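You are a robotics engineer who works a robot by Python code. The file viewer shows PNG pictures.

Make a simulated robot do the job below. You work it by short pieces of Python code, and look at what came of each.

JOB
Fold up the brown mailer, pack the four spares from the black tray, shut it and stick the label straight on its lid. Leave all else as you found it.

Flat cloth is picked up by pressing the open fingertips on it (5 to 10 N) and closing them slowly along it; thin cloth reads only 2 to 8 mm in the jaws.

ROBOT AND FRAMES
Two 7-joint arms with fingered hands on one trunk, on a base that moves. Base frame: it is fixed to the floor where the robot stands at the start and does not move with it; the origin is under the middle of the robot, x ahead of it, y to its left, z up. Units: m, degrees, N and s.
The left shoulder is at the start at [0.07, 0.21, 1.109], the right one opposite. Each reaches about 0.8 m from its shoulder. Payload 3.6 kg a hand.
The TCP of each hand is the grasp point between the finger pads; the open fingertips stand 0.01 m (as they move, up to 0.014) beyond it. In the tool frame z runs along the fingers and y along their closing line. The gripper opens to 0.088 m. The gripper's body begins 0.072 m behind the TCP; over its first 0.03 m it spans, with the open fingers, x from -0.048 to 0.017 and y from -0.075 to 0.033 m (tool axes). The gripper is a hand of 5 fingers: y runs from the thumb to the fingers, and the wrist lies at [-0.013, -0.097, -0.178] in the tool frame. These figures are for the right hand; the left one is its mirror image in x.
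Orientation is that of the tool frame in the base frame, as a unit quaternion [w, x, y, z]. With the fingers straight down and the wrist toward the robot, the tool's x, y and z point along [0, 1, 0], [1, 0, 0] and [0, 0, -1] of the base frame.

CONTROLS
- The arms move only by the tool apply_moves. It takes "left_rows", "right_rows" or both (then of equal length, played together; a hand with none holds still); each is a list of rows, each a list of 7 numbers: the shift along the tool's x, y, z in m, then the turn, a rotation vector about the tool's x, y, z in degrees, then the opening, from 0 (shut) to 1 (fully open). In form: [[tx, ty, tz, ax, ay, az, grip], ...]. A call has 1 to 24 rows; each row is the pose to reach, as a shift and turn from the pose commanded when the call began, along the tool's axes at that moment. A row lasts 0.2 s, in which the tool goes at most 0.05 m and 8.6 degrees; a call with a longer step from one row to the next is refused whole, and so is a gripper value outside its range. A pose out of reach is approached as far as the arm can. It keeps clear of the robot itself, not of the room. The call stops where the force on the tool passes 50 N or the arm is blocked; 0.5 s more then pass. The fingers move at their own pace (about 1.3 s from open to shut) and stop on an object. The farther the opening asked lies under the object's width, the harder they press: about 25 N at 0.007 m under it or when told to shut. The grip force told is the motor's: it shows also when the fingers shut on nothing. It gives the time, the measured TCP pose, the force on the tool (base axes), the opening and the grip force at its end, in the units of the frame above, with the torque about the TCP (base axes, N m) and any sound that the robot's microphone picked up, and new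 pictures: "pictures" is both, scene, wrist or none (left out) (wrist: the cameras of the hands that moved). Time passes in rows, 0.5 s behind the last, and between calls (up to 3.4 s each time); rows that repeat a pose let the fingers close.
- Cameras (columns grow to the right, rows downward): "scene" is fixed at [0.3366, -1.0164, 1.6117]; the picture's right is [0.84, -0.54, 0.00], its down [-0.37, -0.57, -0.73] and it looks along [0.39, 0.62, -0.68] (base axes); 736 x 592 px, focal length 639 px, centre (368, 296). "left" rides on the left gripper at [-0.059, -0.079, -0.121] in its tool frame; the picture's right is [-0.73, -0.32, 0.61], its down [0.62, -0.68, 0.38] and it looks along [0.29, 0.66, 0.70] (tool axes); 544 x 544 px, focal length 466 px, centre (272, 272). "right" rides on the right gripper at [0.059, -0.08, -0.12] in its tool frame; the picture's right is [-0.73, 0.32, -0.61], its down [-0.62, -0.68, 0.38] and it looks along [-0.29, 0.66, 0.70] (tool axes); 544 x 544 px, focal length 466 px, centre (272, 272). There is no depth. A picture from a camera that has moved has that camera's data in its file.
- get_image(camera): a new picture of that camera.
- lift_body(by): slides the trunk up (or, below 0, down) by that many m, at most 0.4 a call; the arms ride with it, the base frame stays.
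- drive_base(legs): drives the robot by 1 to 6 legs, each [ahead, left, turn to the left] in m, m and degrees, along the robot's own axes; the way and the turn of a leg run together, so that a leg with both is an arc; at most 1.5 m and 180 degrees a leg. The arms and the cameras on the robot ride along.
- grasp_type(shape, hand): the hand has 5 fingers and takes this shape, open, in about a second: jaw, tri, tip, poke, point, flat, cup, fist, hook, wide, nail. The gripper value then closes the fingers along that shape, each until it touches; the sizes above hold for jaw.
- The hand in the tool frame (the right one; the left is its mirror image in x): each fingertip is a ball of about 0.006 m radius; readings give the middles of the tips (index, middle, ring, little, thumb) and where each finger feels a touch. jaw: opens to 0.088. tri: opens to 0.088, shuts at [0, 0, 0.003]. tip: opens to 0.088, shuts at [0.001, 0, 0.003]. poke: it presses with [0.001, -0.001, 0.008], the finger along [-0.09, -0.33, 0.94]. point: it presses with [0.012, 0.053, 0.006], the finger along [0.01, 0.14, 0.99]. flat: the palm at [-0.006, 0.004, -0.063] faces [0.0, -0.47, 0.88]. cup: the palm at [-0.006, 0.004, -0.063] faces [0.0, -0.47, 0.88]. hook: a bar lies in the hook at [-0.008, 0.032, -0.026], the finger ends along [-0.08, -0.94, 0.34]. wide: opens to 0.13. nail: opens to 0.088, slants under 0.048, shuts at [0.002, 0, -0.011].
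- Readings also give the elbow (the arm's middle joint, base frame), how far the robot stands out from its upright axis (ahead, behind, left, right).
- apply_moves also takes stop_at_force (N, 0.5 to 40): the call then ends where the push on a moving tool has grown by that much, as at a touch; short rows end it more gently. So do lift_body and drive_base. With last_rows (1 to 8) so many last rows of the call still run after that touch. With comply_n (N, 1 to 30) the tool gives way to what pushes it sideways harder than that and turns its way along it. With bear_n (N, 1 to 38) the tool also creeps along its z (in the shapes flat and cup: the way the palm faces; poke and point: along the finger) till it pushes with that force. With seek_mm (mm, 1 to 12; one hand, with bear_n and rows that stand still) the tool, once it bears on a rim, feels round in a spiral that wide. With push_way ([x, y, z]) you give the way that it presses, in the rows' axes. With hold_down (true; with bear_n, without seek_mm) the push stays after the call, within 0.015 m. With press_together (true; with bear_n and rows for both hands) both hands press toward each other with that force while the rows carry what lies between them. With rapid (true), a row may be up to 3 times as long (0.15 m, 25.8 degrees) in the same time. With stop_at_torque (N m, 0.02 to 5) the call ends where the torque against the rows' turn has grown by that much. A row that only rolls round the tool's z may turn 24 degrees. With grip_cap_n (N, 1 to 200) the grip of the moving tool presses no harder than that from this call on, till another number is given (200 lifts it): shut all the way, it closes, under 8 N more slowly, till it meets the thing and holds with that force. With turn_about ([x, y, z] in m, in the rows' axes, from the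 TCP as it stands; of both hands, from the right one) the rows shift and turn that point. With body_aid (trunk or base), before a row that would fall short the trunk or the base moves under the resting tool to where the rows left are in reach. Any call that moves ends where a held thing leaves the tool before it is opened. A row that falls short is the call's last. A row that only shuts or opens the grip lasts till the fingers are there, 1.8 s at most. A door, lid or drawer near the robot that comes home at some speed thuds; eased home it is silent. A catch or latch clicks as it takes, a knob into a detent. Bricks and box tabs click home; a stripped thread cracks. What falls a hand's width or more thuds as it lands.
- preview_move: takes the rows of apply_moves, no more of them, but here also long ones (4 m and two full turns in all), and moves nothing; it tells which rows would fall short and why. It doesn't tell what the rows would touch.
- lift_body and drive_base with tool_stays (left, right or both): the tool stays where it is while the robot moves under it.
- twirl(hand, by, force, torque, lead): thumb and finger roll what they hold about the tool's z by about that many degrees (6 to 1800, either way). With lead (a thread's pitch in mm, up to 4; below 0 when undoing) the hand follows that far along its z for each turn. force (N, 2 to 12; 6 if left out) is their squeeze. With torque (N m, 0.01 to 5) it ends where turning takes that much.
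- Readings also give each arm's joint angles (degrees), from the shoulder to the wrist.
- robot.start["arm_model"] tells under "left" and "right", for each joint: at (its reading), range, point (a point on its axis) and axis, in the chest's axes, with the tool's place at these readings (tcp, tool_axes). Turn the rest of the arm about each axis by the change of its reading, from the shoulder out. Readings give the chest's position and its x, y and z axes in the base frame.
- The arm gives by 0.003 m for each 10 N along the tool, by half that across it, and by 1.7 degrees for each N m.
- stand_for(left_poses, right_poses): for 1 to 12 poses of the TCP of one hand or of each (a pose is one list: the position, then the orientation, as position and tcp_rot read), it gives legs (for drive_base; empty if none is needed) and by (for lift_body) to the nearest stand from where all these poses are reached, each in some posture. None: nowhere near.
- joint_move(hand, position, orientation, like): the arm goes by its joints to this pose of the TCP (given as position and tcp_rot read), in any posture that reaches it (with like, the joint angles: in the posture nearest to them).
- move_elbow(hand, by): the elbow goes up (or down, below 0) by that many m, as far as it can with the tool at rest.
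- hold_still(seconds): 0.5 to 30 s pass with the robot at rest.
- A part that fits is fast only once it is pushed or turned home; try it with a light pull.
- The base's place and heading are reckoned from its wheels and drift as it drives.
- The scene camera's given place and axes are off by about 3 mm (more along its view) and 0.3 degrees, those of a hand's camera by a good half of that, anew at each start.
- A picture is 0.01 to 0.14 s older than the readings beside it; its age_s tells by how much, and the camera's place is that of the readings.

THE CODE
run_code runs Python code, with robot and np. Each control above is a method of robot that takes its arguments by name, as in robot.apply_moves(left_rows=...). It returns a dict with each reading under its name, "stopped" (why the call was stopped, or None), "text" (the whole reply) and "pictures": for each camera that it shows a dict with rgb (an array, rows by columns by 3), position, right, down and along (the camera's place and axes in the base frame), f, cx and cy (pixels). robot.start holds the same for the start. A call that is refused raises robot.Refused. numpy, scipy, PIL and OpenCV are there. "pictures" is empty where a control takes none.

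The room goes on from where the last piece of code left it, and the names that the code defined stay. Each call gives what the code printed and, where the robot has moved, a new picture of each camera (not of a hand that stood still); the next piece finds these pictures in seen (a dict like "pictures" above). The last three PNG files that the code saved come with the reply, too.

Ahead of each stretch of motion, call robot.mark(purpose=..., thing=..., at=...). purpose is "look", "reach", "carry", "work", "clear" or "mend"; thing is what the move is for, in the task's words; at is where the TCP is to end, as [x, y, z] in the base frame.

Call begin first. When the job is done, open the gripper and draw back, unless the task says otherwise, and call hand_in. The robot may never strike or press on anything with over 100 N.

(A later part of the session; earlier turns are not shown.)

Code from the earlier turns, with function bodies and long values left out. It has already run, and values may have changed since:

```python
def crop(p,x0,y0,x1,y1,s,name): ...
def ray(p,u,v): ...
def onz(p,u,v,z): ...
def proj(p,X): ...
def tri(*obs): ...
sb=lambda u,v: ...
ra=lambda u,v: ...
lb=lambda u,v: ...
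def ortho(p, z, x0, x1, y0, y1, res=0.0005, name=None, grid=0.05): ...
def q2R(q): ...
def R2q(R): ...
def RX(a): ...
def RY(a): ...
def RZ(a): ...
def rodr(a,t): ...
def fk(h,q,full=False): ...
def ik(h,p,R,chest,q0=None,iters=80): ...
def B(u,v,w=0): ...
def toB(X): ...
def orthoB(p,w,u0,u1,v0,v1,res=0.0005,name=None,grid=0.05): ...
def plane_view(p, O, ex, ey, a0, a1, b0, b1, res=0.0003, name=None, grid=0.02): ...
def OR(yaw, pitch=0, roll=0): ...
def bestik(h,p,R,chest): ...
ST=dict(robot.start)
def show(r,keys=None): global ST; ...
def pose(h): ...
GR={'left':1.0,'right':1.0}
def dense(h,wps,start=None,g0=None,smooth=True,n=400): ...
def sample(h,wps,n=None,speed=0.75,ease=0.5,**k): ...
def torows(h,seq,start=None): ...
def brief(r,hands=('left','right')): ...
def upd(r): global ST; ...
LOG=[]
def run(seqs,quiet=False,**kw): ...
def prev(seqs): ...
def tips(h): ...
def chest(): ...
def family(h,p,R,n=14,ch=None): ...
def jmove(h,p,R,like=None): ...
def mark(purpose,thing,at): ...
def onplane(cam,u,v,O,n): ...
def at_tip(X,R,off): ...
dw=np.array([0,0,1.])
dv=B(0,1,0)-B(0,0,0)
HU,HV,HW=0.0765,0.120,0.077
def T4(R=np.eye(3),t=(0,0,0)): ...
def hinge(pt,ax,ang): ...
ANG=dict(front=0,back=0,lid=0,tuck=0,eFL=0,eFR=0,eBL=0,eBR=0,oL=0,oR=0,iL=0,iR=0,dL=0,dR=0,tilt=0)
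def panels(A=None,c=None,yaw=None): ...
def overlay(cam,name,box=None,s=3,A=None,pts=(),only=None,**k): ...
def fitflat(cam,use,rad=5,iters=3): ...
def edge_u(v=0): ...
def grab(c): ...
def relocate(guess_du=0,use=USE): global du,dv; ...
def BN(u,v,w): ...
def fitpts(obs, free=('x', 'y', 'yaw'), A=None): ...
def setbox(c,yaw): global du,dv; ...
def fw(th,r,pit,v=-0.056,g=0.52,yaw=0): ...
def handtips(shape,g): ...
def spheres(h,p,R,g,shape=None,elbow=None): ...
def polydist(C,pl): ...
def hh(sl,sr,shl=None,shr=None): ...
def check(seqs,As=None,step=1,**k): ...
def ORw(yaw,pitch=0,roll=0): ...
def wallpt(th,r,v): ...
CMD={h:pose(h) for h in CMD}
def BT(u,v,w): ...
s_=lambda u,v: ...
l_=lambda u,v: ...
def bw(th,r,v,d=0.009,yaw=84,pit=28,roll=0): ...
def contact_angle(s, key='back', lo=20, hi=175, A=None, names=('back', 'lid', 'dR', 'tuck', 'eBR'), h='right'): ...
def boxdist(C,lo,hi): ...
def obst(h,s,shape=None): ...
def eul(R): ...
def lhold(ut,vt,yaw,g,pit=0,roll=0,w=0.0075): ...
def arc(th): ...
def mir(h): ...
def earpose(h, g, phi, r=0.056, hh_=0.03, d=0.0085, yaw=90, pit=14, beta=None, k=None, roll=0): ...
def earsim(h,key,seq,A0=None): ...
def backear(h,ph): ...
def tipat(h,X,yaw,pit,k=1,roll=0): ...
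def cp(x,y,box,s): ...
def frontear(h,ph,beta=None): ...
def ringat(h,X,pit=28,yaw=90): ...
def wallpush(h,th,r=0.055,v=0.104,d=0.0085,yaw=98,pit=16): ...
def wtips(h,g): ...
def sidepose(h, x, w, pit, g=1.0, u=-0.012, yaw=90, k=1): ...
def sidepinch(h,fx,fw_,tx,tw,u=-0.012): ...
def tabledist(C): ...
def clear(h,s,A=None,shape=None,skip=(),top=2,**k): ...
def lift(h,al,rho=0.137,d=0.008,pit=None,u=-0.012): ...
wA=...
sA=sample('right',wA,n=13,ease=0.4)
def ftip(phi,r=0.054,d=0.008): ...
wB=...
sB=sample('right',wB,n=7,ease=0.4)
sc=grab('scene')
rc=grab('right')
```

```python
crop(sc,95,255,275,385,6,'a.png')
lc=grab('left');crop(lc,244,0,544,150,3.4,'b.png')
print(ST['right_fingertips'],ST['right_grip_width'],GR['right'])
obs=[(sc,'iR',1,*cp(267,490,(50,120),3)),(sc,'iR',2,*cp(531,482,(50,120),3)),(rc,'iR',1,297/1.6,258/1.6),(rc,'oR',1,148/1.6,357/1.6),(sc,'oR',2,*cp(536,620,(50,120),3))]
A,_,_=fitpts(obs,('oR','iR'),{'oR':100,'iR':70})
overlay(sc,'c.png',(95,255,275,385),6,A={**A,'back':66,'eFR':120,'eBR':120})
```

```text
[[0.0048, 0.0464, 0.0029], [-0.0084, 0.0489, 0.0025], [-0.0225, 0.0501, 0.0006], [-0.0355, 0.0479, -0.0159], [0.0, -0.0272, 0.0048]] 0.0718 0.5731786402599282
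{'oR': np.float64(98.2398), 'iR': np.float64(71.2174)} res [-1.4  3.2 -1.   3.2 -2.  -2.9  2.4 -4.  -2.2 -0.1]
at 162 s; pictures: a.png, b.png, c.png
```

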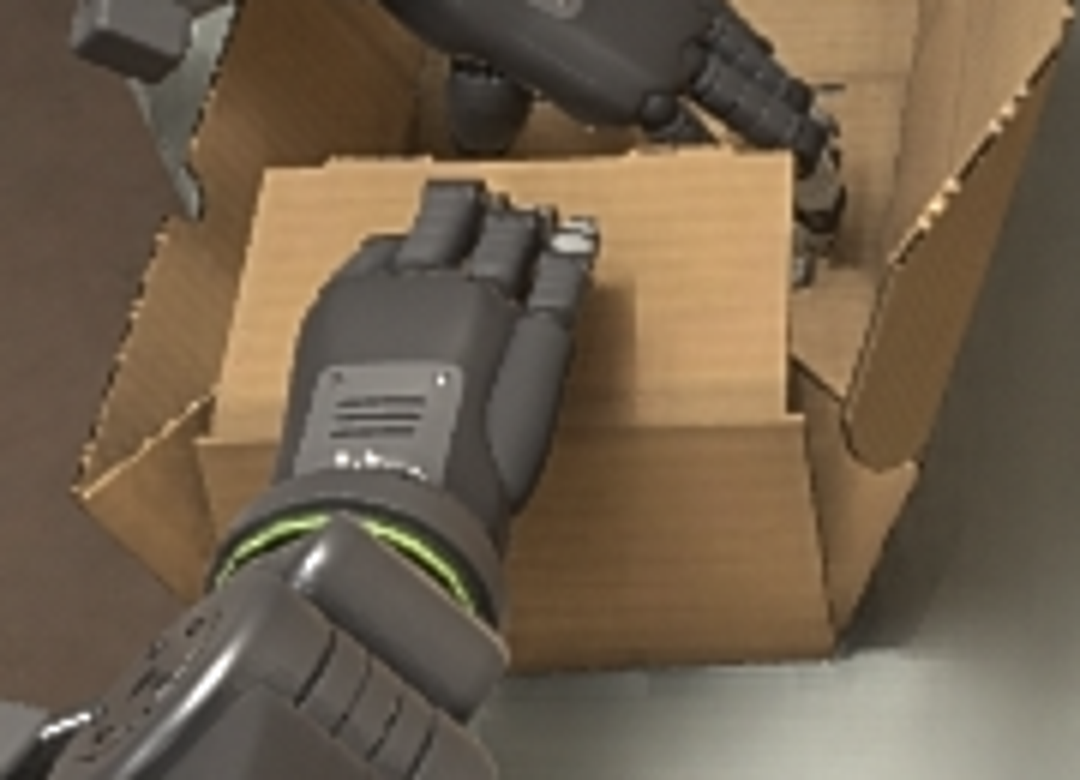

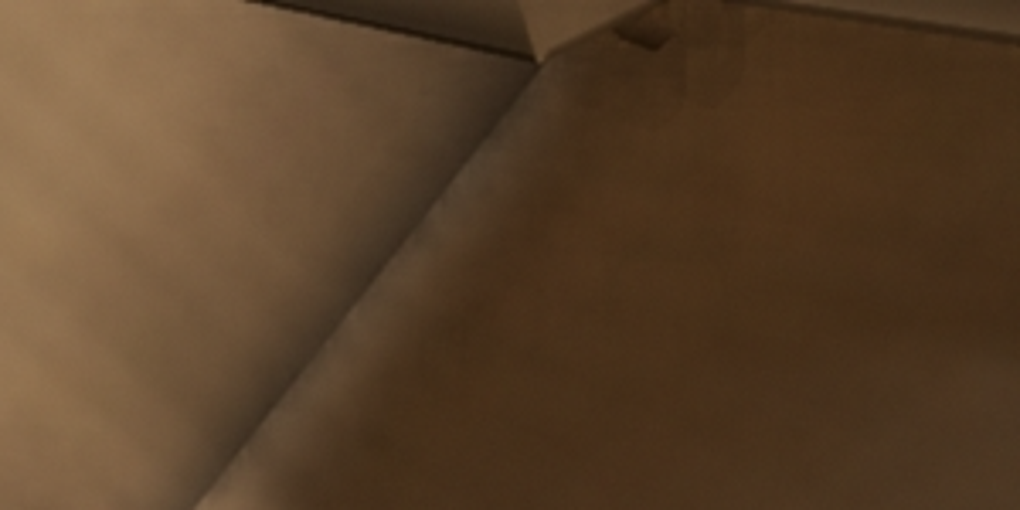

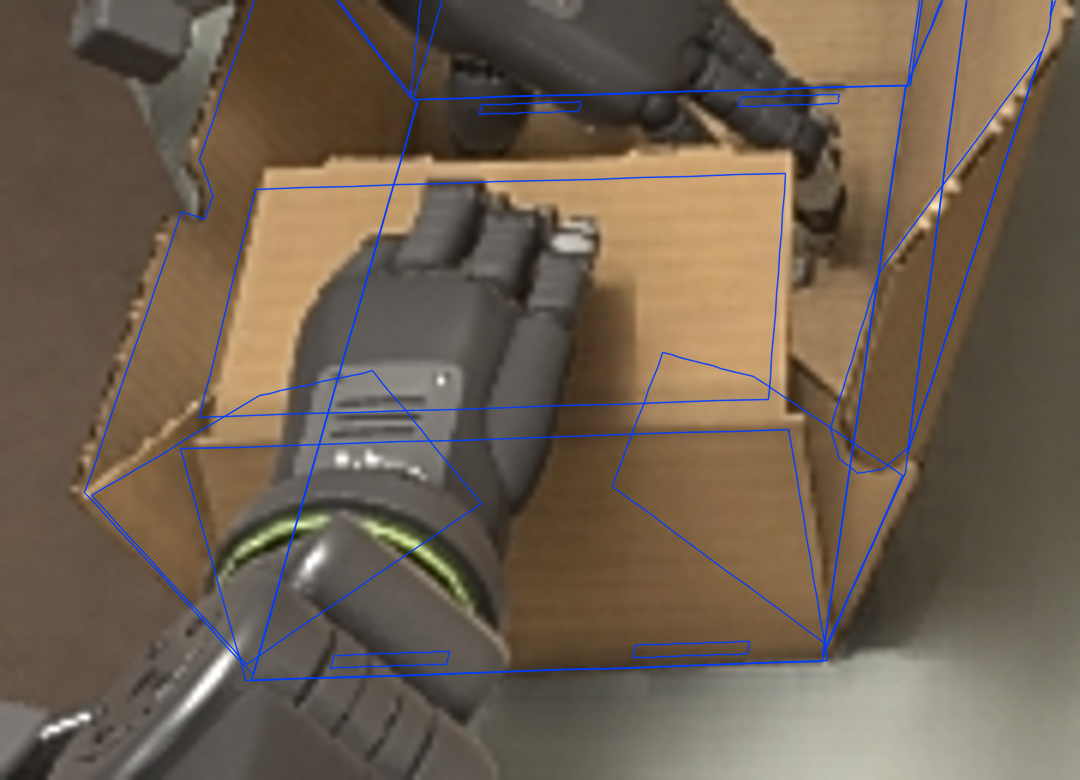

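```python
p,R=pose('right')
for t in ([0.0049,0.0438,0.0061],[-0.0092,0.0502,0.0076],[0.0,-0.0224,0.0081]): print(np.round(toB(p+R@np.array(t)),4))
print('cam',toB(rc['position']))
crop(rc,0,120,260,330,4,'a.png')
# end-on view of the front end of the roll: plane u=-0.073
plane_view(rc,B(-0.0745,0,0),dv,-dw,-0.15,-0.0,-0.125,0.0,res=0.00015,name='b.png',grid=0.01)
```

```text
[-0.0177 -0.058   0.0911]
[-0.0036 -0.0521  0.0937]
[-0.0129 -0.1095  0.0494]
cam [-0.0714 -0.2318  0.1173]
at 162 s; pictures: a.png, b.png
```

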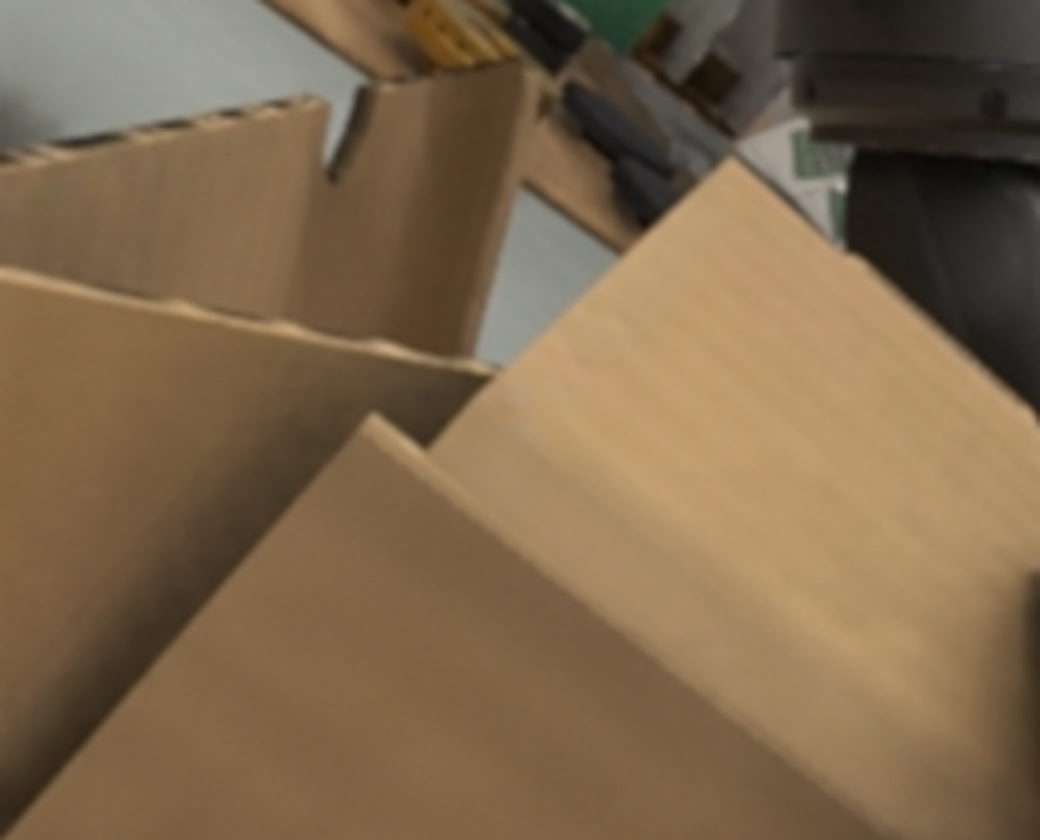

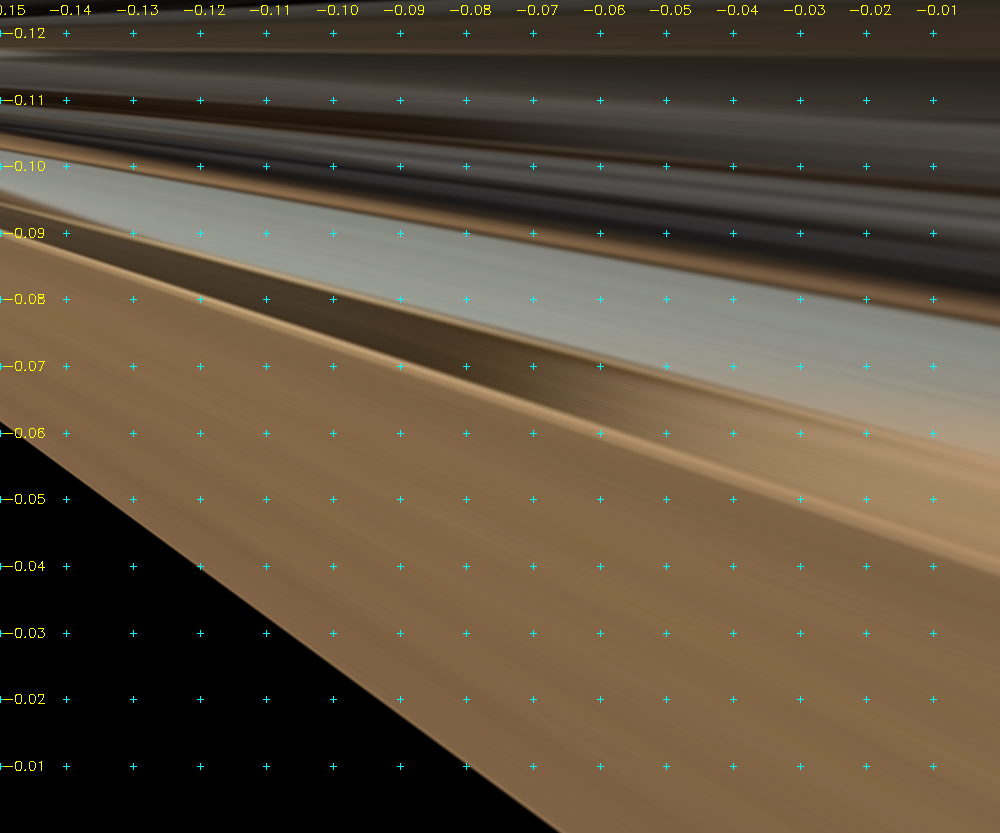

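```python
wB=[sidepose('right',0.053,0.104,41,0.64),sidepose('right',0.037,0.120,43,0.66),sidepose('right',0.018,0.134,44,0.66)]
sB=sample('right',wB,n=5,ease=0.5)
mark('mend','mailer right inner wall',wB[-1][0])
r=run({'right':sB},pictures='none')
print([np.round(toB(t),4) for t in tips('right')])
A={'oR':86,'iR':39,'eFR':95,'eBR':95}
sc=grab('scene');overlay(sc,'a.png',(80,220,300,400),4.8,A=A)
rc=grab('right');overlay(rc,'c.png',None,1.6,A=A,only=('oR','iR','eFR','front'))
```

```text
t 163.9 stopped: None
  right B [-0.0105 -0.1384  0.1037] cmd-meas [-0.0016  0.0003 -0.0018] ang 0.2 F [0.8, -0.4, 0.1] T [0.02, -0.01, 0.0] w 0.0804 gf 0.0 
    q [16.2, 55.2, -85.3, 113.3, 61.8, 24.6, -33.7] elbow [0.279, -0.6979, 1.1475]
  | left_still pressing with: 22
  | left_touch: [[-0.0052, 0.0484, 0.0068], [0.0072, 0.0538, 0.0064], -, -, [0.0003, -0.0518, 0.0051]]
  | right_touch: [-, [-0.0058, 0.0502, 0.0097], -, -, -]
  | right joints allow a turn about the tool's z of: [140.0, -100.0]
[array([-0.0153, -0.1028,  0.1338]), array([-0.0017, -0.1014,  0.1349]), array([ 0.0125, -0.1034,  0.1379]), array([ 0.026 , -0.1147,  0.1473]), array([-0.0104, -0.1735,  0.0687])]
at 164 s; pictures: scene, right, a.png, c.png
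```

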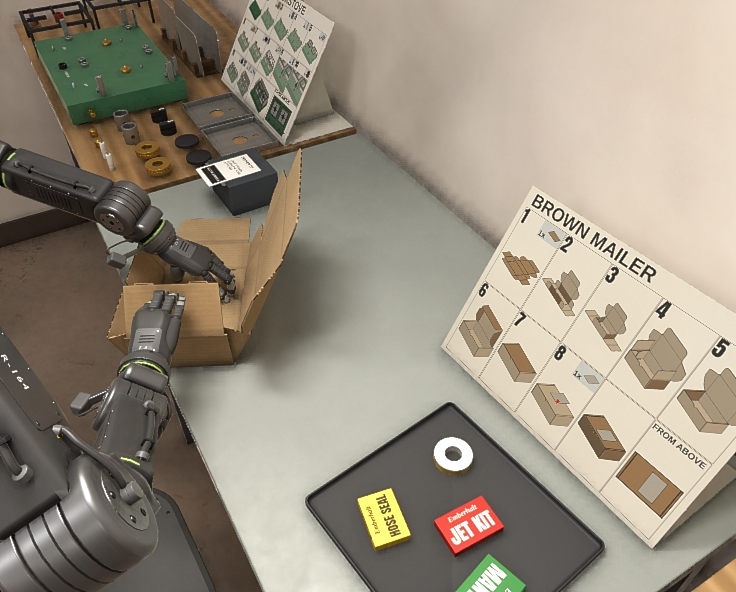

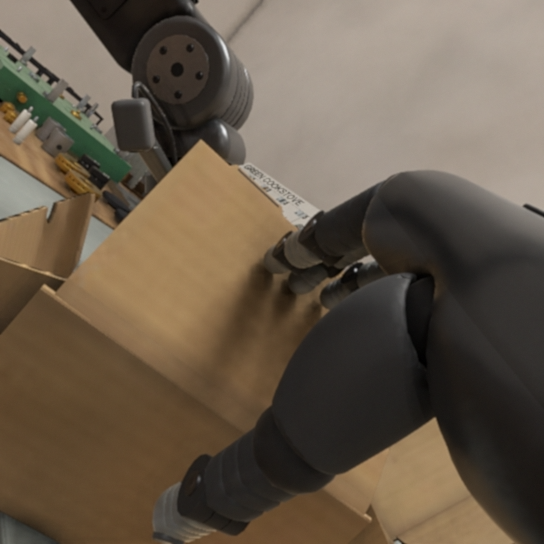

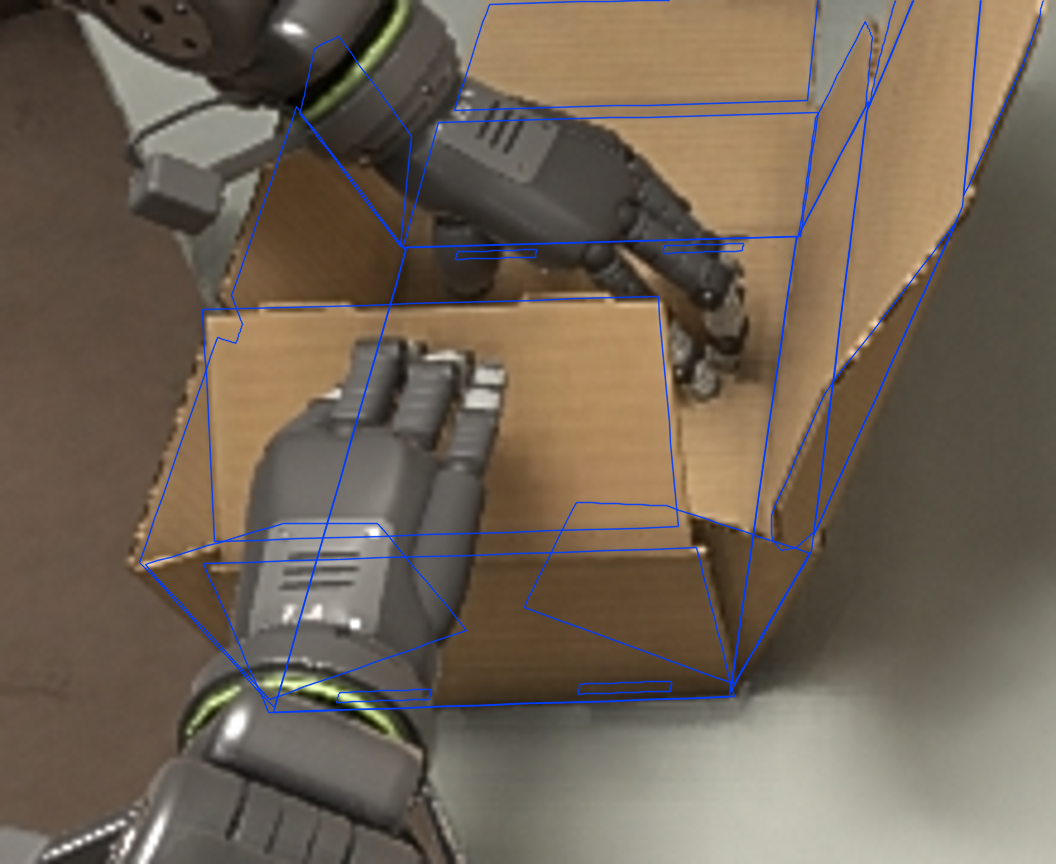

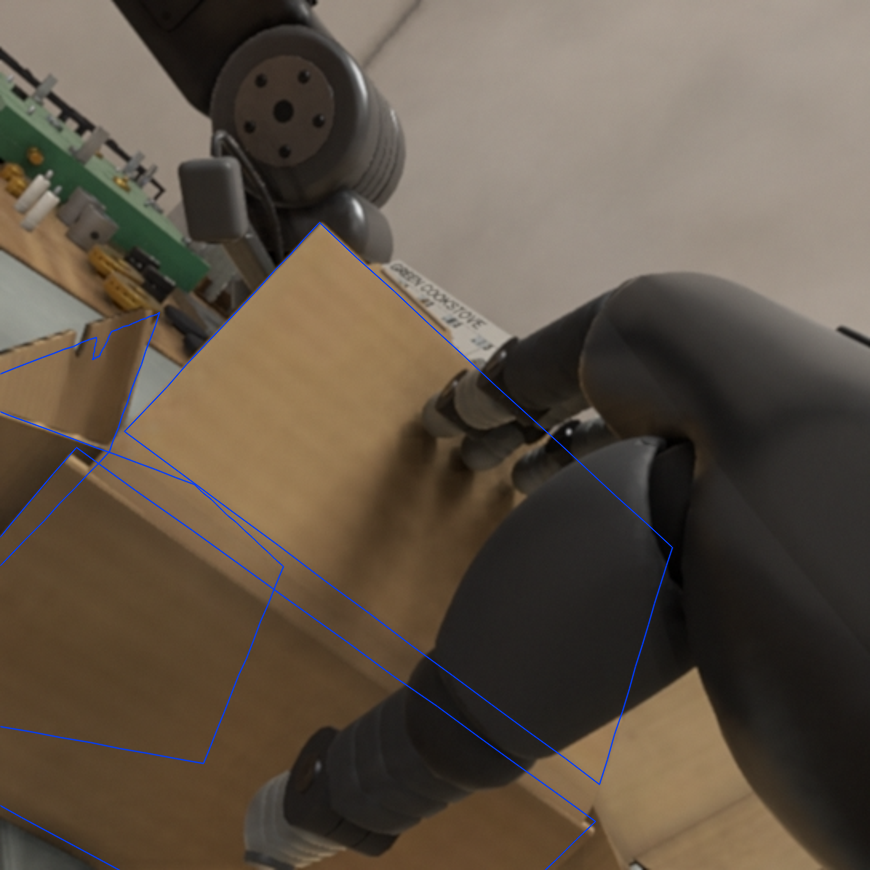

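```python
ANG.update(front=68,back=61,oR=86,iR=39,eFR=94,eBR=93)
wB=[sidepose('right',0.035,0.118,42,0.66),sidepose('right',0.0425,0.102,40,0.66),sidepose('right',0.0445,0.088,37,0.66)]
sB=sample('right',wB,n=6,ease=0.5)
mark('work','mailer right inner wall',wB[-1][0])
r=run({'right':sB},pictures='none')
print([np.round(toB(t),4) for t in tips('right')])
A={'oR':87,'iR':85,'eFR':100,'eBR':100}
sc=grab('scene');overlay(sc,'a.png',(80,220,300,400),4.8,A=A)
rc=grab('right');overlay(rc,'c.png',None,1.6,A=A,only=('oR','iR','eFR','front'))
```

```text
t 165.7 stopped: None
  right B [-0.0116 -0.1154  0.0655] cmd-meas [-0.0008 -0.0004 -0.0048] ang 1.5 F [0.3, -0.7, 10.9] T [0.41, -0.25, -0.07] w 0.0838 gf 0.1 
    q [13.7, 48.3, -80.6, 107.4, 69.1, 16.8, -41.4] elbow [0.2757, -0.6712, 1.1222]
  | left_still pressing with: 22
  | left_touch: [[-0.005, 0.0493, 0.0072], [0.0061, 0.0554, 0.0071], -, -, [0.0009, -0.0523, 0.0044]]
  | right_touch: [[0.0055, 0.0495, 0.0053], [-0.0096, 0.0566, 0.0077], [-0.0233, 0.0475, 0.0046], -, -]
  | right joints allow a turn about the tool's z of: [140.0, -100.0]
[array([-0.0165, -0.0746,  0.0957]), array([-0.0028, -0.0717,  0.0974]), array([ 0.0116, -0.0772,  0.096 ]), array([ 0.025 , -0.0876,  0.1065]), array([-0.0116, -0.1537,  0.0342])]
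at 166 s; pictures: scene, right, a.png, c.png
```

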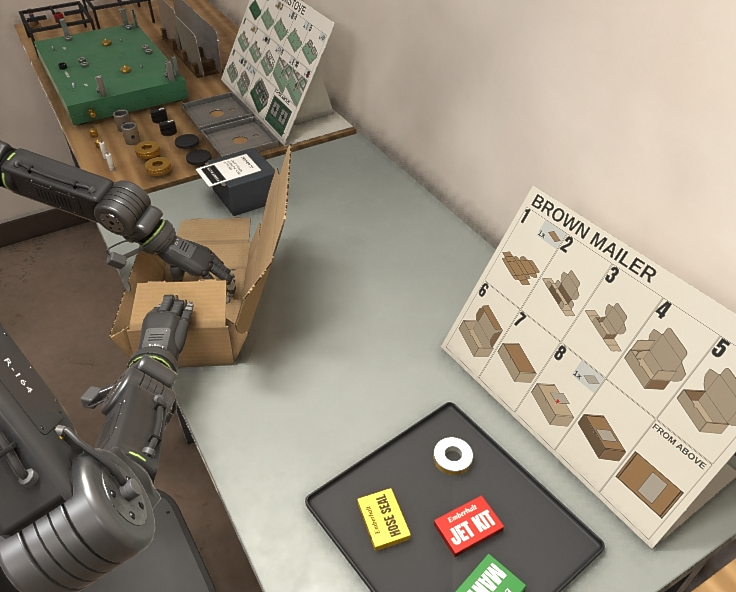

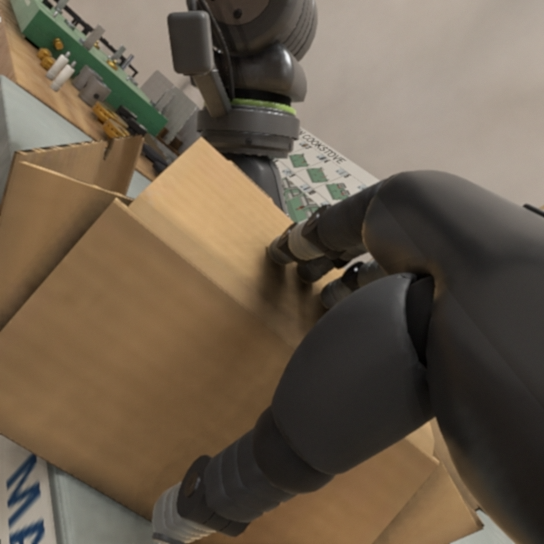

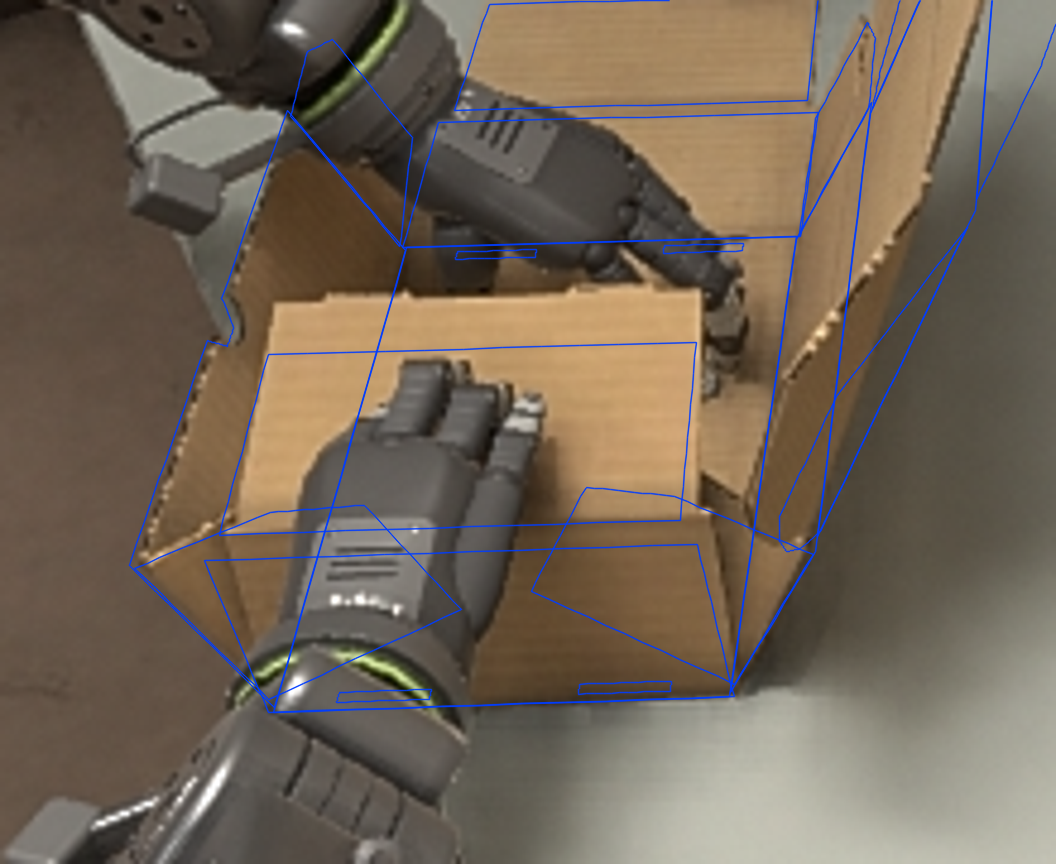

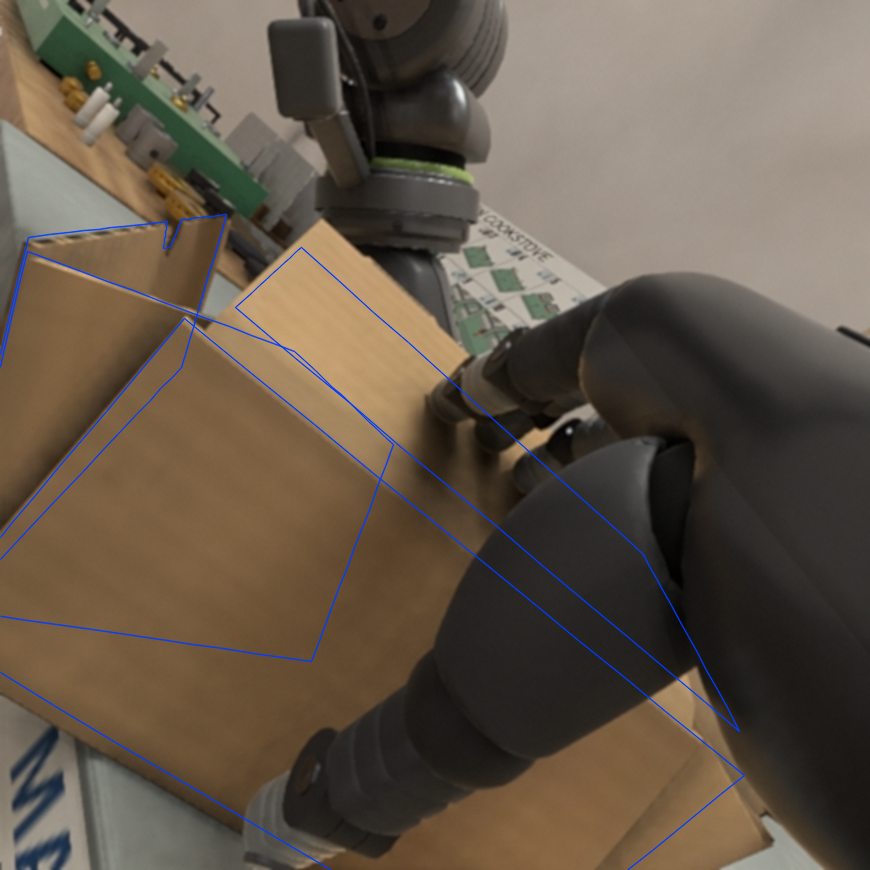

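```python
ANG.update(front=70,back=65,oR=94,iR=74,eFR=103,eBR=115,eBL=-3,lid=5)
print([ (l['t'],l['left_ft_force']) for l in LOG[-4:]])
overlay(sc,'a.png',(80,130,330,400),4)
def earpt(s,g,phi,r,hh_,d,beta=None):
    beta=np.radians(ANG['back' if g>0 else 'front'] if beta is None else beta);f=np.radians(phi)
    a=np.array([g*np.cos(beta),0,np.sin(beta)]);n=np.array([-g*np.sin(beta),0,np.cos(beta)]);e0=np.array([0,s,0.])
    e=e0*np.cos(f)+n*np.sin(f);m=-e0*np.sin(f)+n*np.cos(f)
    return np.array([g*HU,s*0.117,0])+hh_*a+r*e-d*m
def lw(X,yaw,pit,roll,g,k=0):
    R=OR(yaw,pit,roll);return (at_tip(B(*X),R,wtips('left',g)[k]),R,g)
def bl(ph):
    return lw(earpt(1,1,ph,np.interp(ph,[0,90,150],[0.056,0.052,0.056]),np.interp(ph,[0,60,150],[0.042,0.035,0.028]),0.009),np.interp(ph,[0,90,150],[-25,-30,-30]),np.interp(ph,[0,90,150],[-8,0,12]),np.interp(ph,[0,90,150],[-16,-18,-18]),0.4)
seq=[bl(p) for p in (-20,0,20,40,60,80,100,120,135,150)]
earsim('left','eBL',seq);print([obst('left',s) for s in seq])
print([clear('left',s,{'back':75},skip=('eBL',),top=1) for s in seq])
```

```text
[(159.7, [-0.6, 2.3, 22.1]), (161.8, [-1.0, 1.4, 21.0]), (163.9, [-0.6, 1.3, 20.7]), (165.7, [-1.5, 1.5, 21.8])]
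None [(14, 'dL', 'palm'), (16, 'table', 'f2')] [ 45.  25. -54.  45.  87. -61. -50.] 20 0.0
(np.float64(0.0), 'f0', 0.058) [(17, 'dL', 'f0'), (24, 'table', 'f2')] [ 43.  30. -56.  52.  88. -60. -47.] 21 0.0
(np.float64(20.0), 'f0', 0.057) [(27, 'dL', 'f0'), (30, 'oL', 'f1')] [ 41.  35. -55.  58.  91. -60. -48.] 21 0.0
(np.float64(40.0), 'f0', 0.06) [(32, 'oL', 'f2'), (35, 'table', 'f2')] [ 38.  38. -55.  65.  93. -59. -48.] 22 0.0
(np.float64(60.0), 'f0', 0.056) [(35, 'oL', 'f2'), (38, 'table', 'f2')] [ 35.  41. -54.  70.  94. -58. -48.] 23 0.0
(np.float64(80.0), 'f0', 0.053) [(37, 'oL', 'f2'), (40, 'table', 'f2')] [ 32.  42. -53.  74.  94. -56. -48.] 25 0.0
(np.float64(100.0), 'f0', 0.053) [(37, 'back', 'f2'), (37, 'oL', 'f2')] [ 29.  43. -51.  77.  95. -55. -49.] 26 0.0
(np.float64(120.0), 'f0', 0.055) [(28, 'back', 'f2'), (33, 'oL', 'th')] [ 24.  41. -47.  79.  95. -53. -52.] 28 0.0
(np.float64(134.0), 'f0', 0.056) [(21, 'back', 'f3'), (27, 'base', 'th')] [ 22.  39. -44.  78.  95. -52. -55.] 29 0.0
(np.float64(156.0), 'f2', 0.029) [(11, 'back', 'f3'), (18, 'base', 'th')] [ 20.  36. -41.  76.  96. -52. -59.] 29 0.0
[(63, 'disp', 'flange'), (62, 'disp', 'flange'), (61, 'disp', 'flange'), (61, 'disp', 'palm'), (68, 'disp', 'palm'), (73, 'label', 'flange'), (79, 'label', 'flange'), (85, 'label', 'flange'), (82, 'label', 'wrist'), (75, 'label', 'wrist')]
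[[(16, 'table', 'f2')], [(18, 'dL', 'palm')], [(17, 'dL', 'f0')], [(23, 'dL', 'f0')], [(29, 'dL', 'f0')], [(31, 'dL', 'f1')], [(31, 'back', 'f2')], [(22, 'back', 'f2')], [(14, 'back', 'f3')], [(4, 'back', 'f3')]]
at 166 s; pictures: a.png
```

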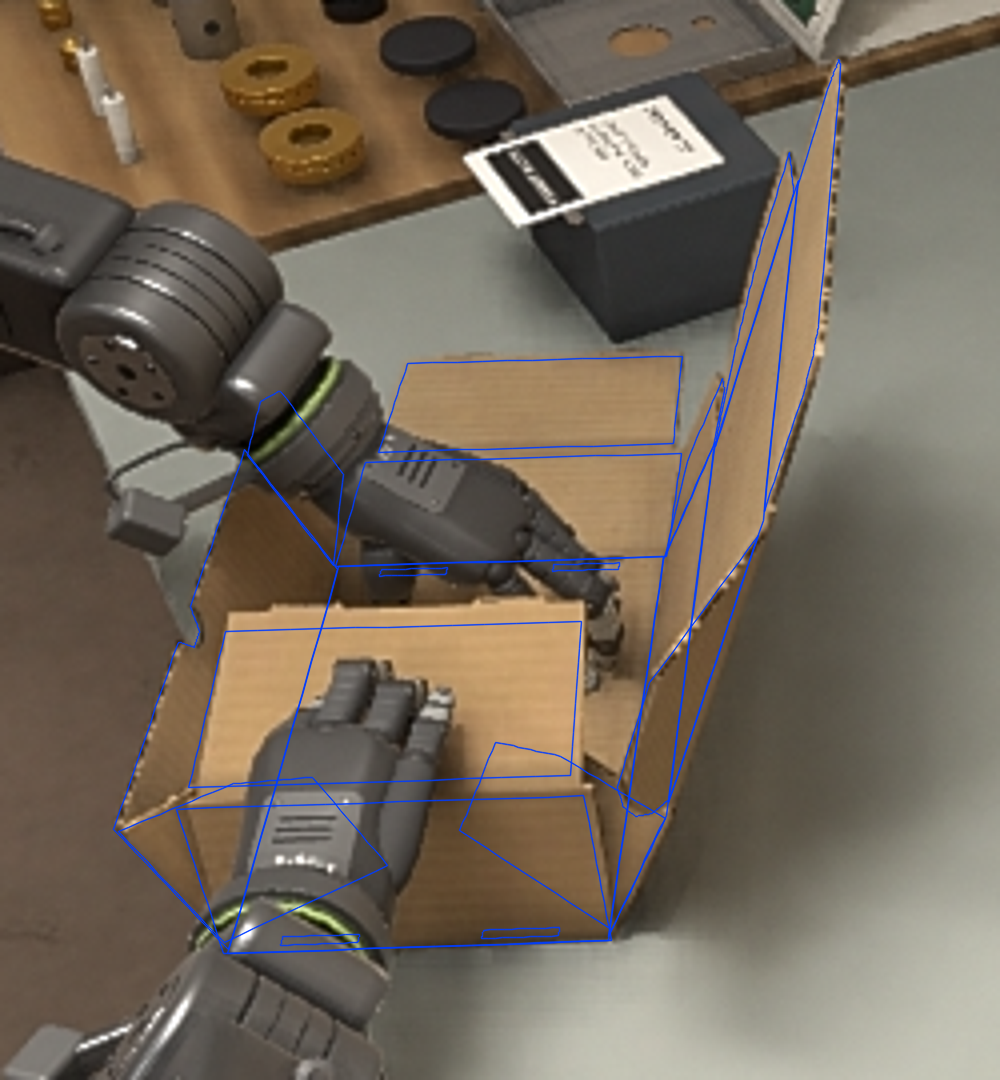

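```python
p0,R0=pose('left')
e0=bl(-18)
wL=[(p0+[0,0,0.014]+dv*0.003,CMD['left'][1],0.77),lw((0.052,0.09,0.055),-17,-2,-4,0.66),lw((0.07,0.175,0.075),-22,-6,-11,0.5),lw((0.108,0.202,0.068),-25,-8,-16,0.4),lw((0.128,0.188,0.045),-25,-8,-16,0.4),e0]
sL=sample('left',wL,n=10)
pr,Rr=CMD['right']
sR=[(pr-dw*0.0035*min(1,(i+1)/2),Rr,0.66) for i in range(10)]
check({'left':sL},top=3);print([obst('left',s) for s in sL]);prev({'left':sL+[bl(60),bl(146)],'right':sR})
```

```text
0 ('l', [(16, 'back', 'f2'), (16, 'base', 'f1'), (19, 'table', 'f1')]) hh (93, 'f0', 'f2')
1 ('l', [(24, 'back', 'f2'), (29, 'base', 'f1'), (32, 'front', 'th')]) hh (111, 'f0', 'f2')
2 ('l', [(29, 'back', 'f2'), (32, 'eBL', 'f2'), (40, 'lid', 'f3')]) hh (145, 'f0', 'f2')
3 ('l', [(33, 'eBL', 'f2'), (36, 'back', 'f1'), (45, 'dL', 'f2')]) hh (180, 'f0', 'f2')
4 ('l', [(35, 'eBL', 'f2'), (48, 'dL', 'f1'), (50, 'back', 'f0')]) hh (219, 'f0', 'f2')
5 ('l', [(25, 'eBL', 'f2'), (40, 'dL', 'f0'), (61, 'back', 'f0')]) hh (249, 'f0', 'f2')
6 ('l', [(13, 'eBL', 'f0'), (25, 'dL', 'f0'), (61, 'table', 'f2')]) hh (276, 'f0', 'f2')
7 ('l', [(9, 'eBL', 'f0'), (23, 'dL', 'f0'), (48, 'table', 'f2')]) hh (285, 'f0', 'f2')
8 ('l', [(19, 'eBL', 'f0'), (20, 'dL', 'palm'), (28, 'table', 'f2')]) hh (277, 'cam', 'f2')
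9 ('l', [(13, 'eBL', 'f0'), (14, 'dL', 'f0'), (17, 'table', 'f2')]) hh (259, 'cam', 'f1')
[(202, 'label', 'palm'), (185, 'label', 'palm'), (154, 'label', 'palm'), (125, 'disp', 'palm'), (95, 'disp', 'f3'), (73, 'label', 'th'), (55, 'disp', 'th'), (58, 'disp', 'th'), (68, 'disp', 'flange'), (63, 'disp', 'flange')]
every row is in reach
left fingertips at the last pose, as now bent (base frame): [[0.604, -0.152, 0.861], [0.618, -0.148, 0.858], [0.63, -0.142, 0.856], [0.643, -0.13, 0.867], [0.56, -0.063, 0.842]]
right fingertips at the last pose, as now bent (base frame): [[0.46, -0.235, 0.908], [0.474, -0.24, 0.91], [0.483, -0.251, 0.909], [0.489, -0.267, 0.919], [0.425, -0.307, 0.849]]
at 166 s; pictures: scene
```

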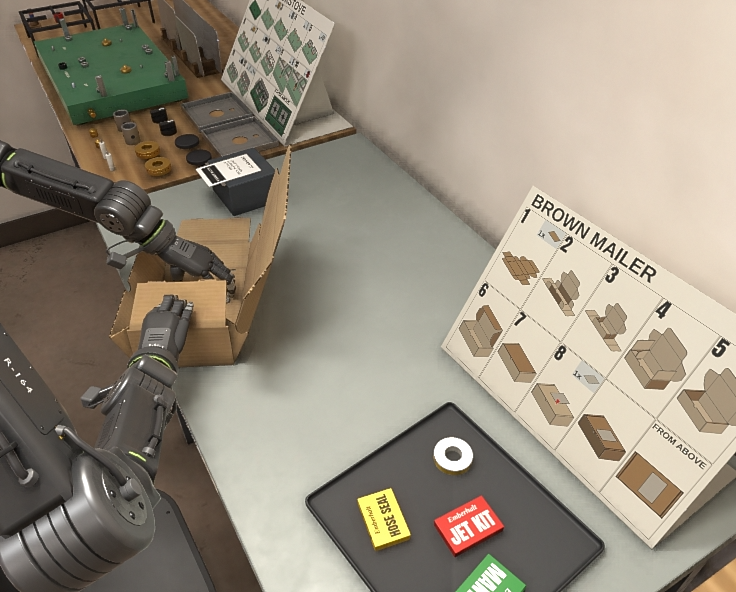

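```python
wL[3]=lw((0.108,0.207,0.07),-25,-8,-16,0.4);wL[4]=lw((0.129,0.191,0.046),-25,-8,-16,0.4)
sL=sample('left',wL,n=11);sR=sR+[sR[-1]]
mark('reach','mailer back left ear',e0[0])
r=run({'left':sL,'right':sR},pictures='none')
print([np.round(toB(t),4) for t in tips('left')])
sc=grab('scene');overlay(sc,'a.png',(80,130,330,400),4)
lc=grab('left');overlay(lc,'b.png',None,1.6)
```

```text
t 169.3 stopped: None
  left B [0.0897 0.1888 0.0277] cmd-meas [ 0.0002 -0.0034  0.0054] ang 0.3 F [0.5, -0.1, 0.2] T [-0.01, 0.0, 0.0] w 0.0528 gf 0.1 
    q [42.8, 27.2, -53.8, 48.5, 86.2, -59.9, -49.0] elbow [0.4265, 0.0787, 1.1414]
  right B [-0.0117 -0.1134  0.0654] cmd-meas [-0.0017 -0.0022 -0.0082] ang 1.5 F [1.5, 4.0, 18.8] T [0.5, -0.36, 0.04] w 0.0796 gf 0.1 
    q [13.3, 48.0, -80.2, 107.5, 69.2, 16.7, -42.0] elbow [0.2784, -0.6733, 1.1196]
  | right_touch: [[0.0044, 0.0433, 0.0067], [-0.0089, 0.0484, 0.0084], -, -, -]
  | left joints allow a turn about the tool's z of: [10.0, -140.0]
  | right joints allow a turn about the tool's z of: [140.0, -100.0]
[array([0.1162, 0.1702, 0.0217]), array([0.1225, 0.182 , 0.0177]), array([0.1286, 0.1949, 0.0174]), array([0.1362, 0.2072, 0.0232]), array([0.0602, 0.202 , 0.0294])]
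at 169 s; pictures: scene, right, left, a.png, b.png
```

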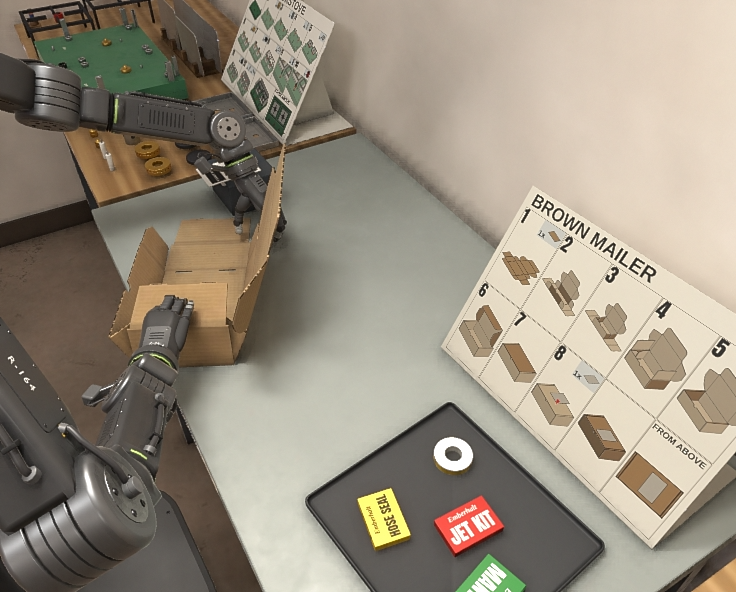

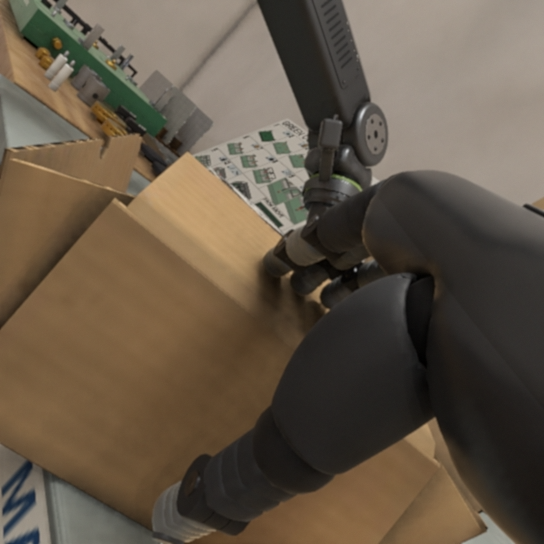

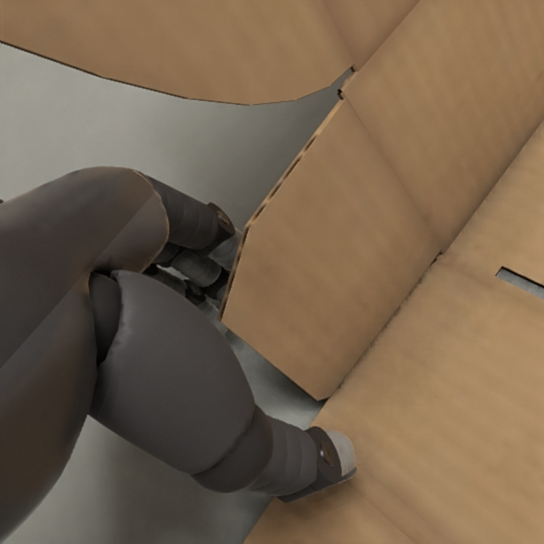

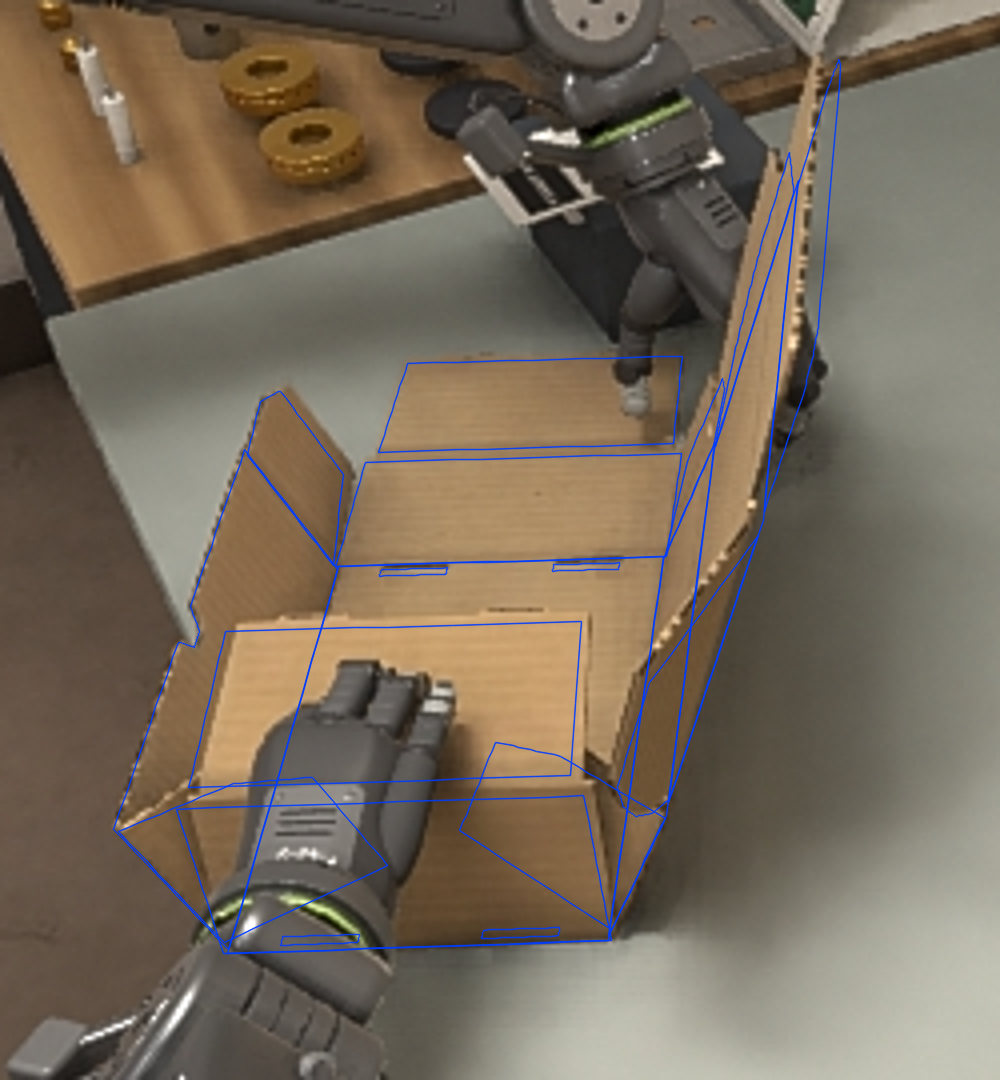

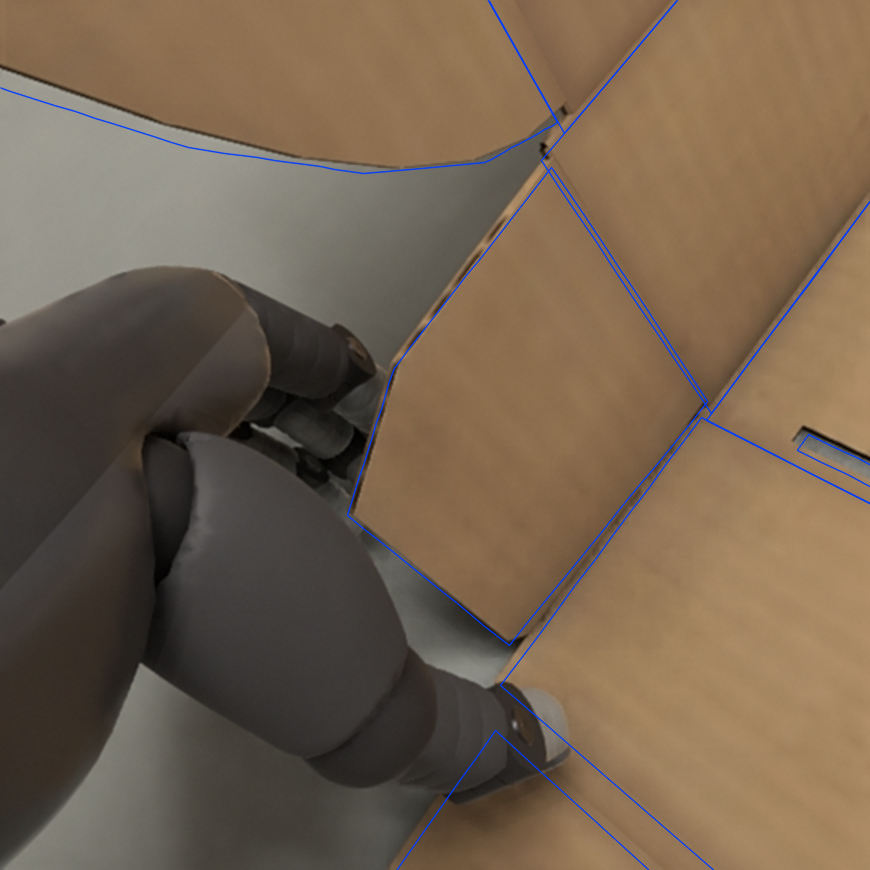

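```python
ANG.update(back=67.5,iR=76)
wL=[bl(p) for p in (5,25,45,65,85,105,122,135,145)]
wL=[(s[0]+dw*0.003,s[1],s[2]) for s in wL]
sL=sample('left',wL,n=10,ease=0.35)
mark('work','mailer back left ear',wL[-1][0])
r=run({'left':sL},pictures='none');print(ST['right_ft_force'])
print([np.round(toB(t),4) for t in tips('left')])
sc=grab('scene');overlay(sc,'a.png',(80,130,330,400),4,A={'eBL':145})
lc=grab('left');overlay(lc,'b.png',None,1.6,A={'eBL':145})
```

```text
t 171.8 stopped: None
  left B [0.023  0.0988 0.0341] cmd-meas [ 0.0022 -0.003   0.0053] ang 0.4 F [-0.9, 1.6, 1.1] T [-0.01, -0.01, 0.06] w 0.0521 gf 0.1 
    q [21.0, 40.0, -46.6, 79.0, 98.9, -48.8, -57.7] elbow [0.3249, 0.1424, 1.1134]
  | left_touch: [-, [0.0106, 0.0476, -0.0044], [0.0249, 0.0463, -0.0096], -, -]
  | right_touch: [[0.0042, 0.0431, 0.0065], [-0.0088, 0.0479, 0.009], -, -, -]
  | left joints allow a turn about the tool's z of: [60.0, -20.0]
[-2.2, -0.1, 14.1]
[array([0.048 , 0.0779, 0.0389]), array([0.0549, 0.0896, 0.0341]), array([0.0637, 0.1005, 0.0341]), array([0.0708, 0.1133, 0.0397]), array([-0.0049,  0.1138,  0.025 ])]
at 172 s; pictures: scene, left, a.png, b.png
```

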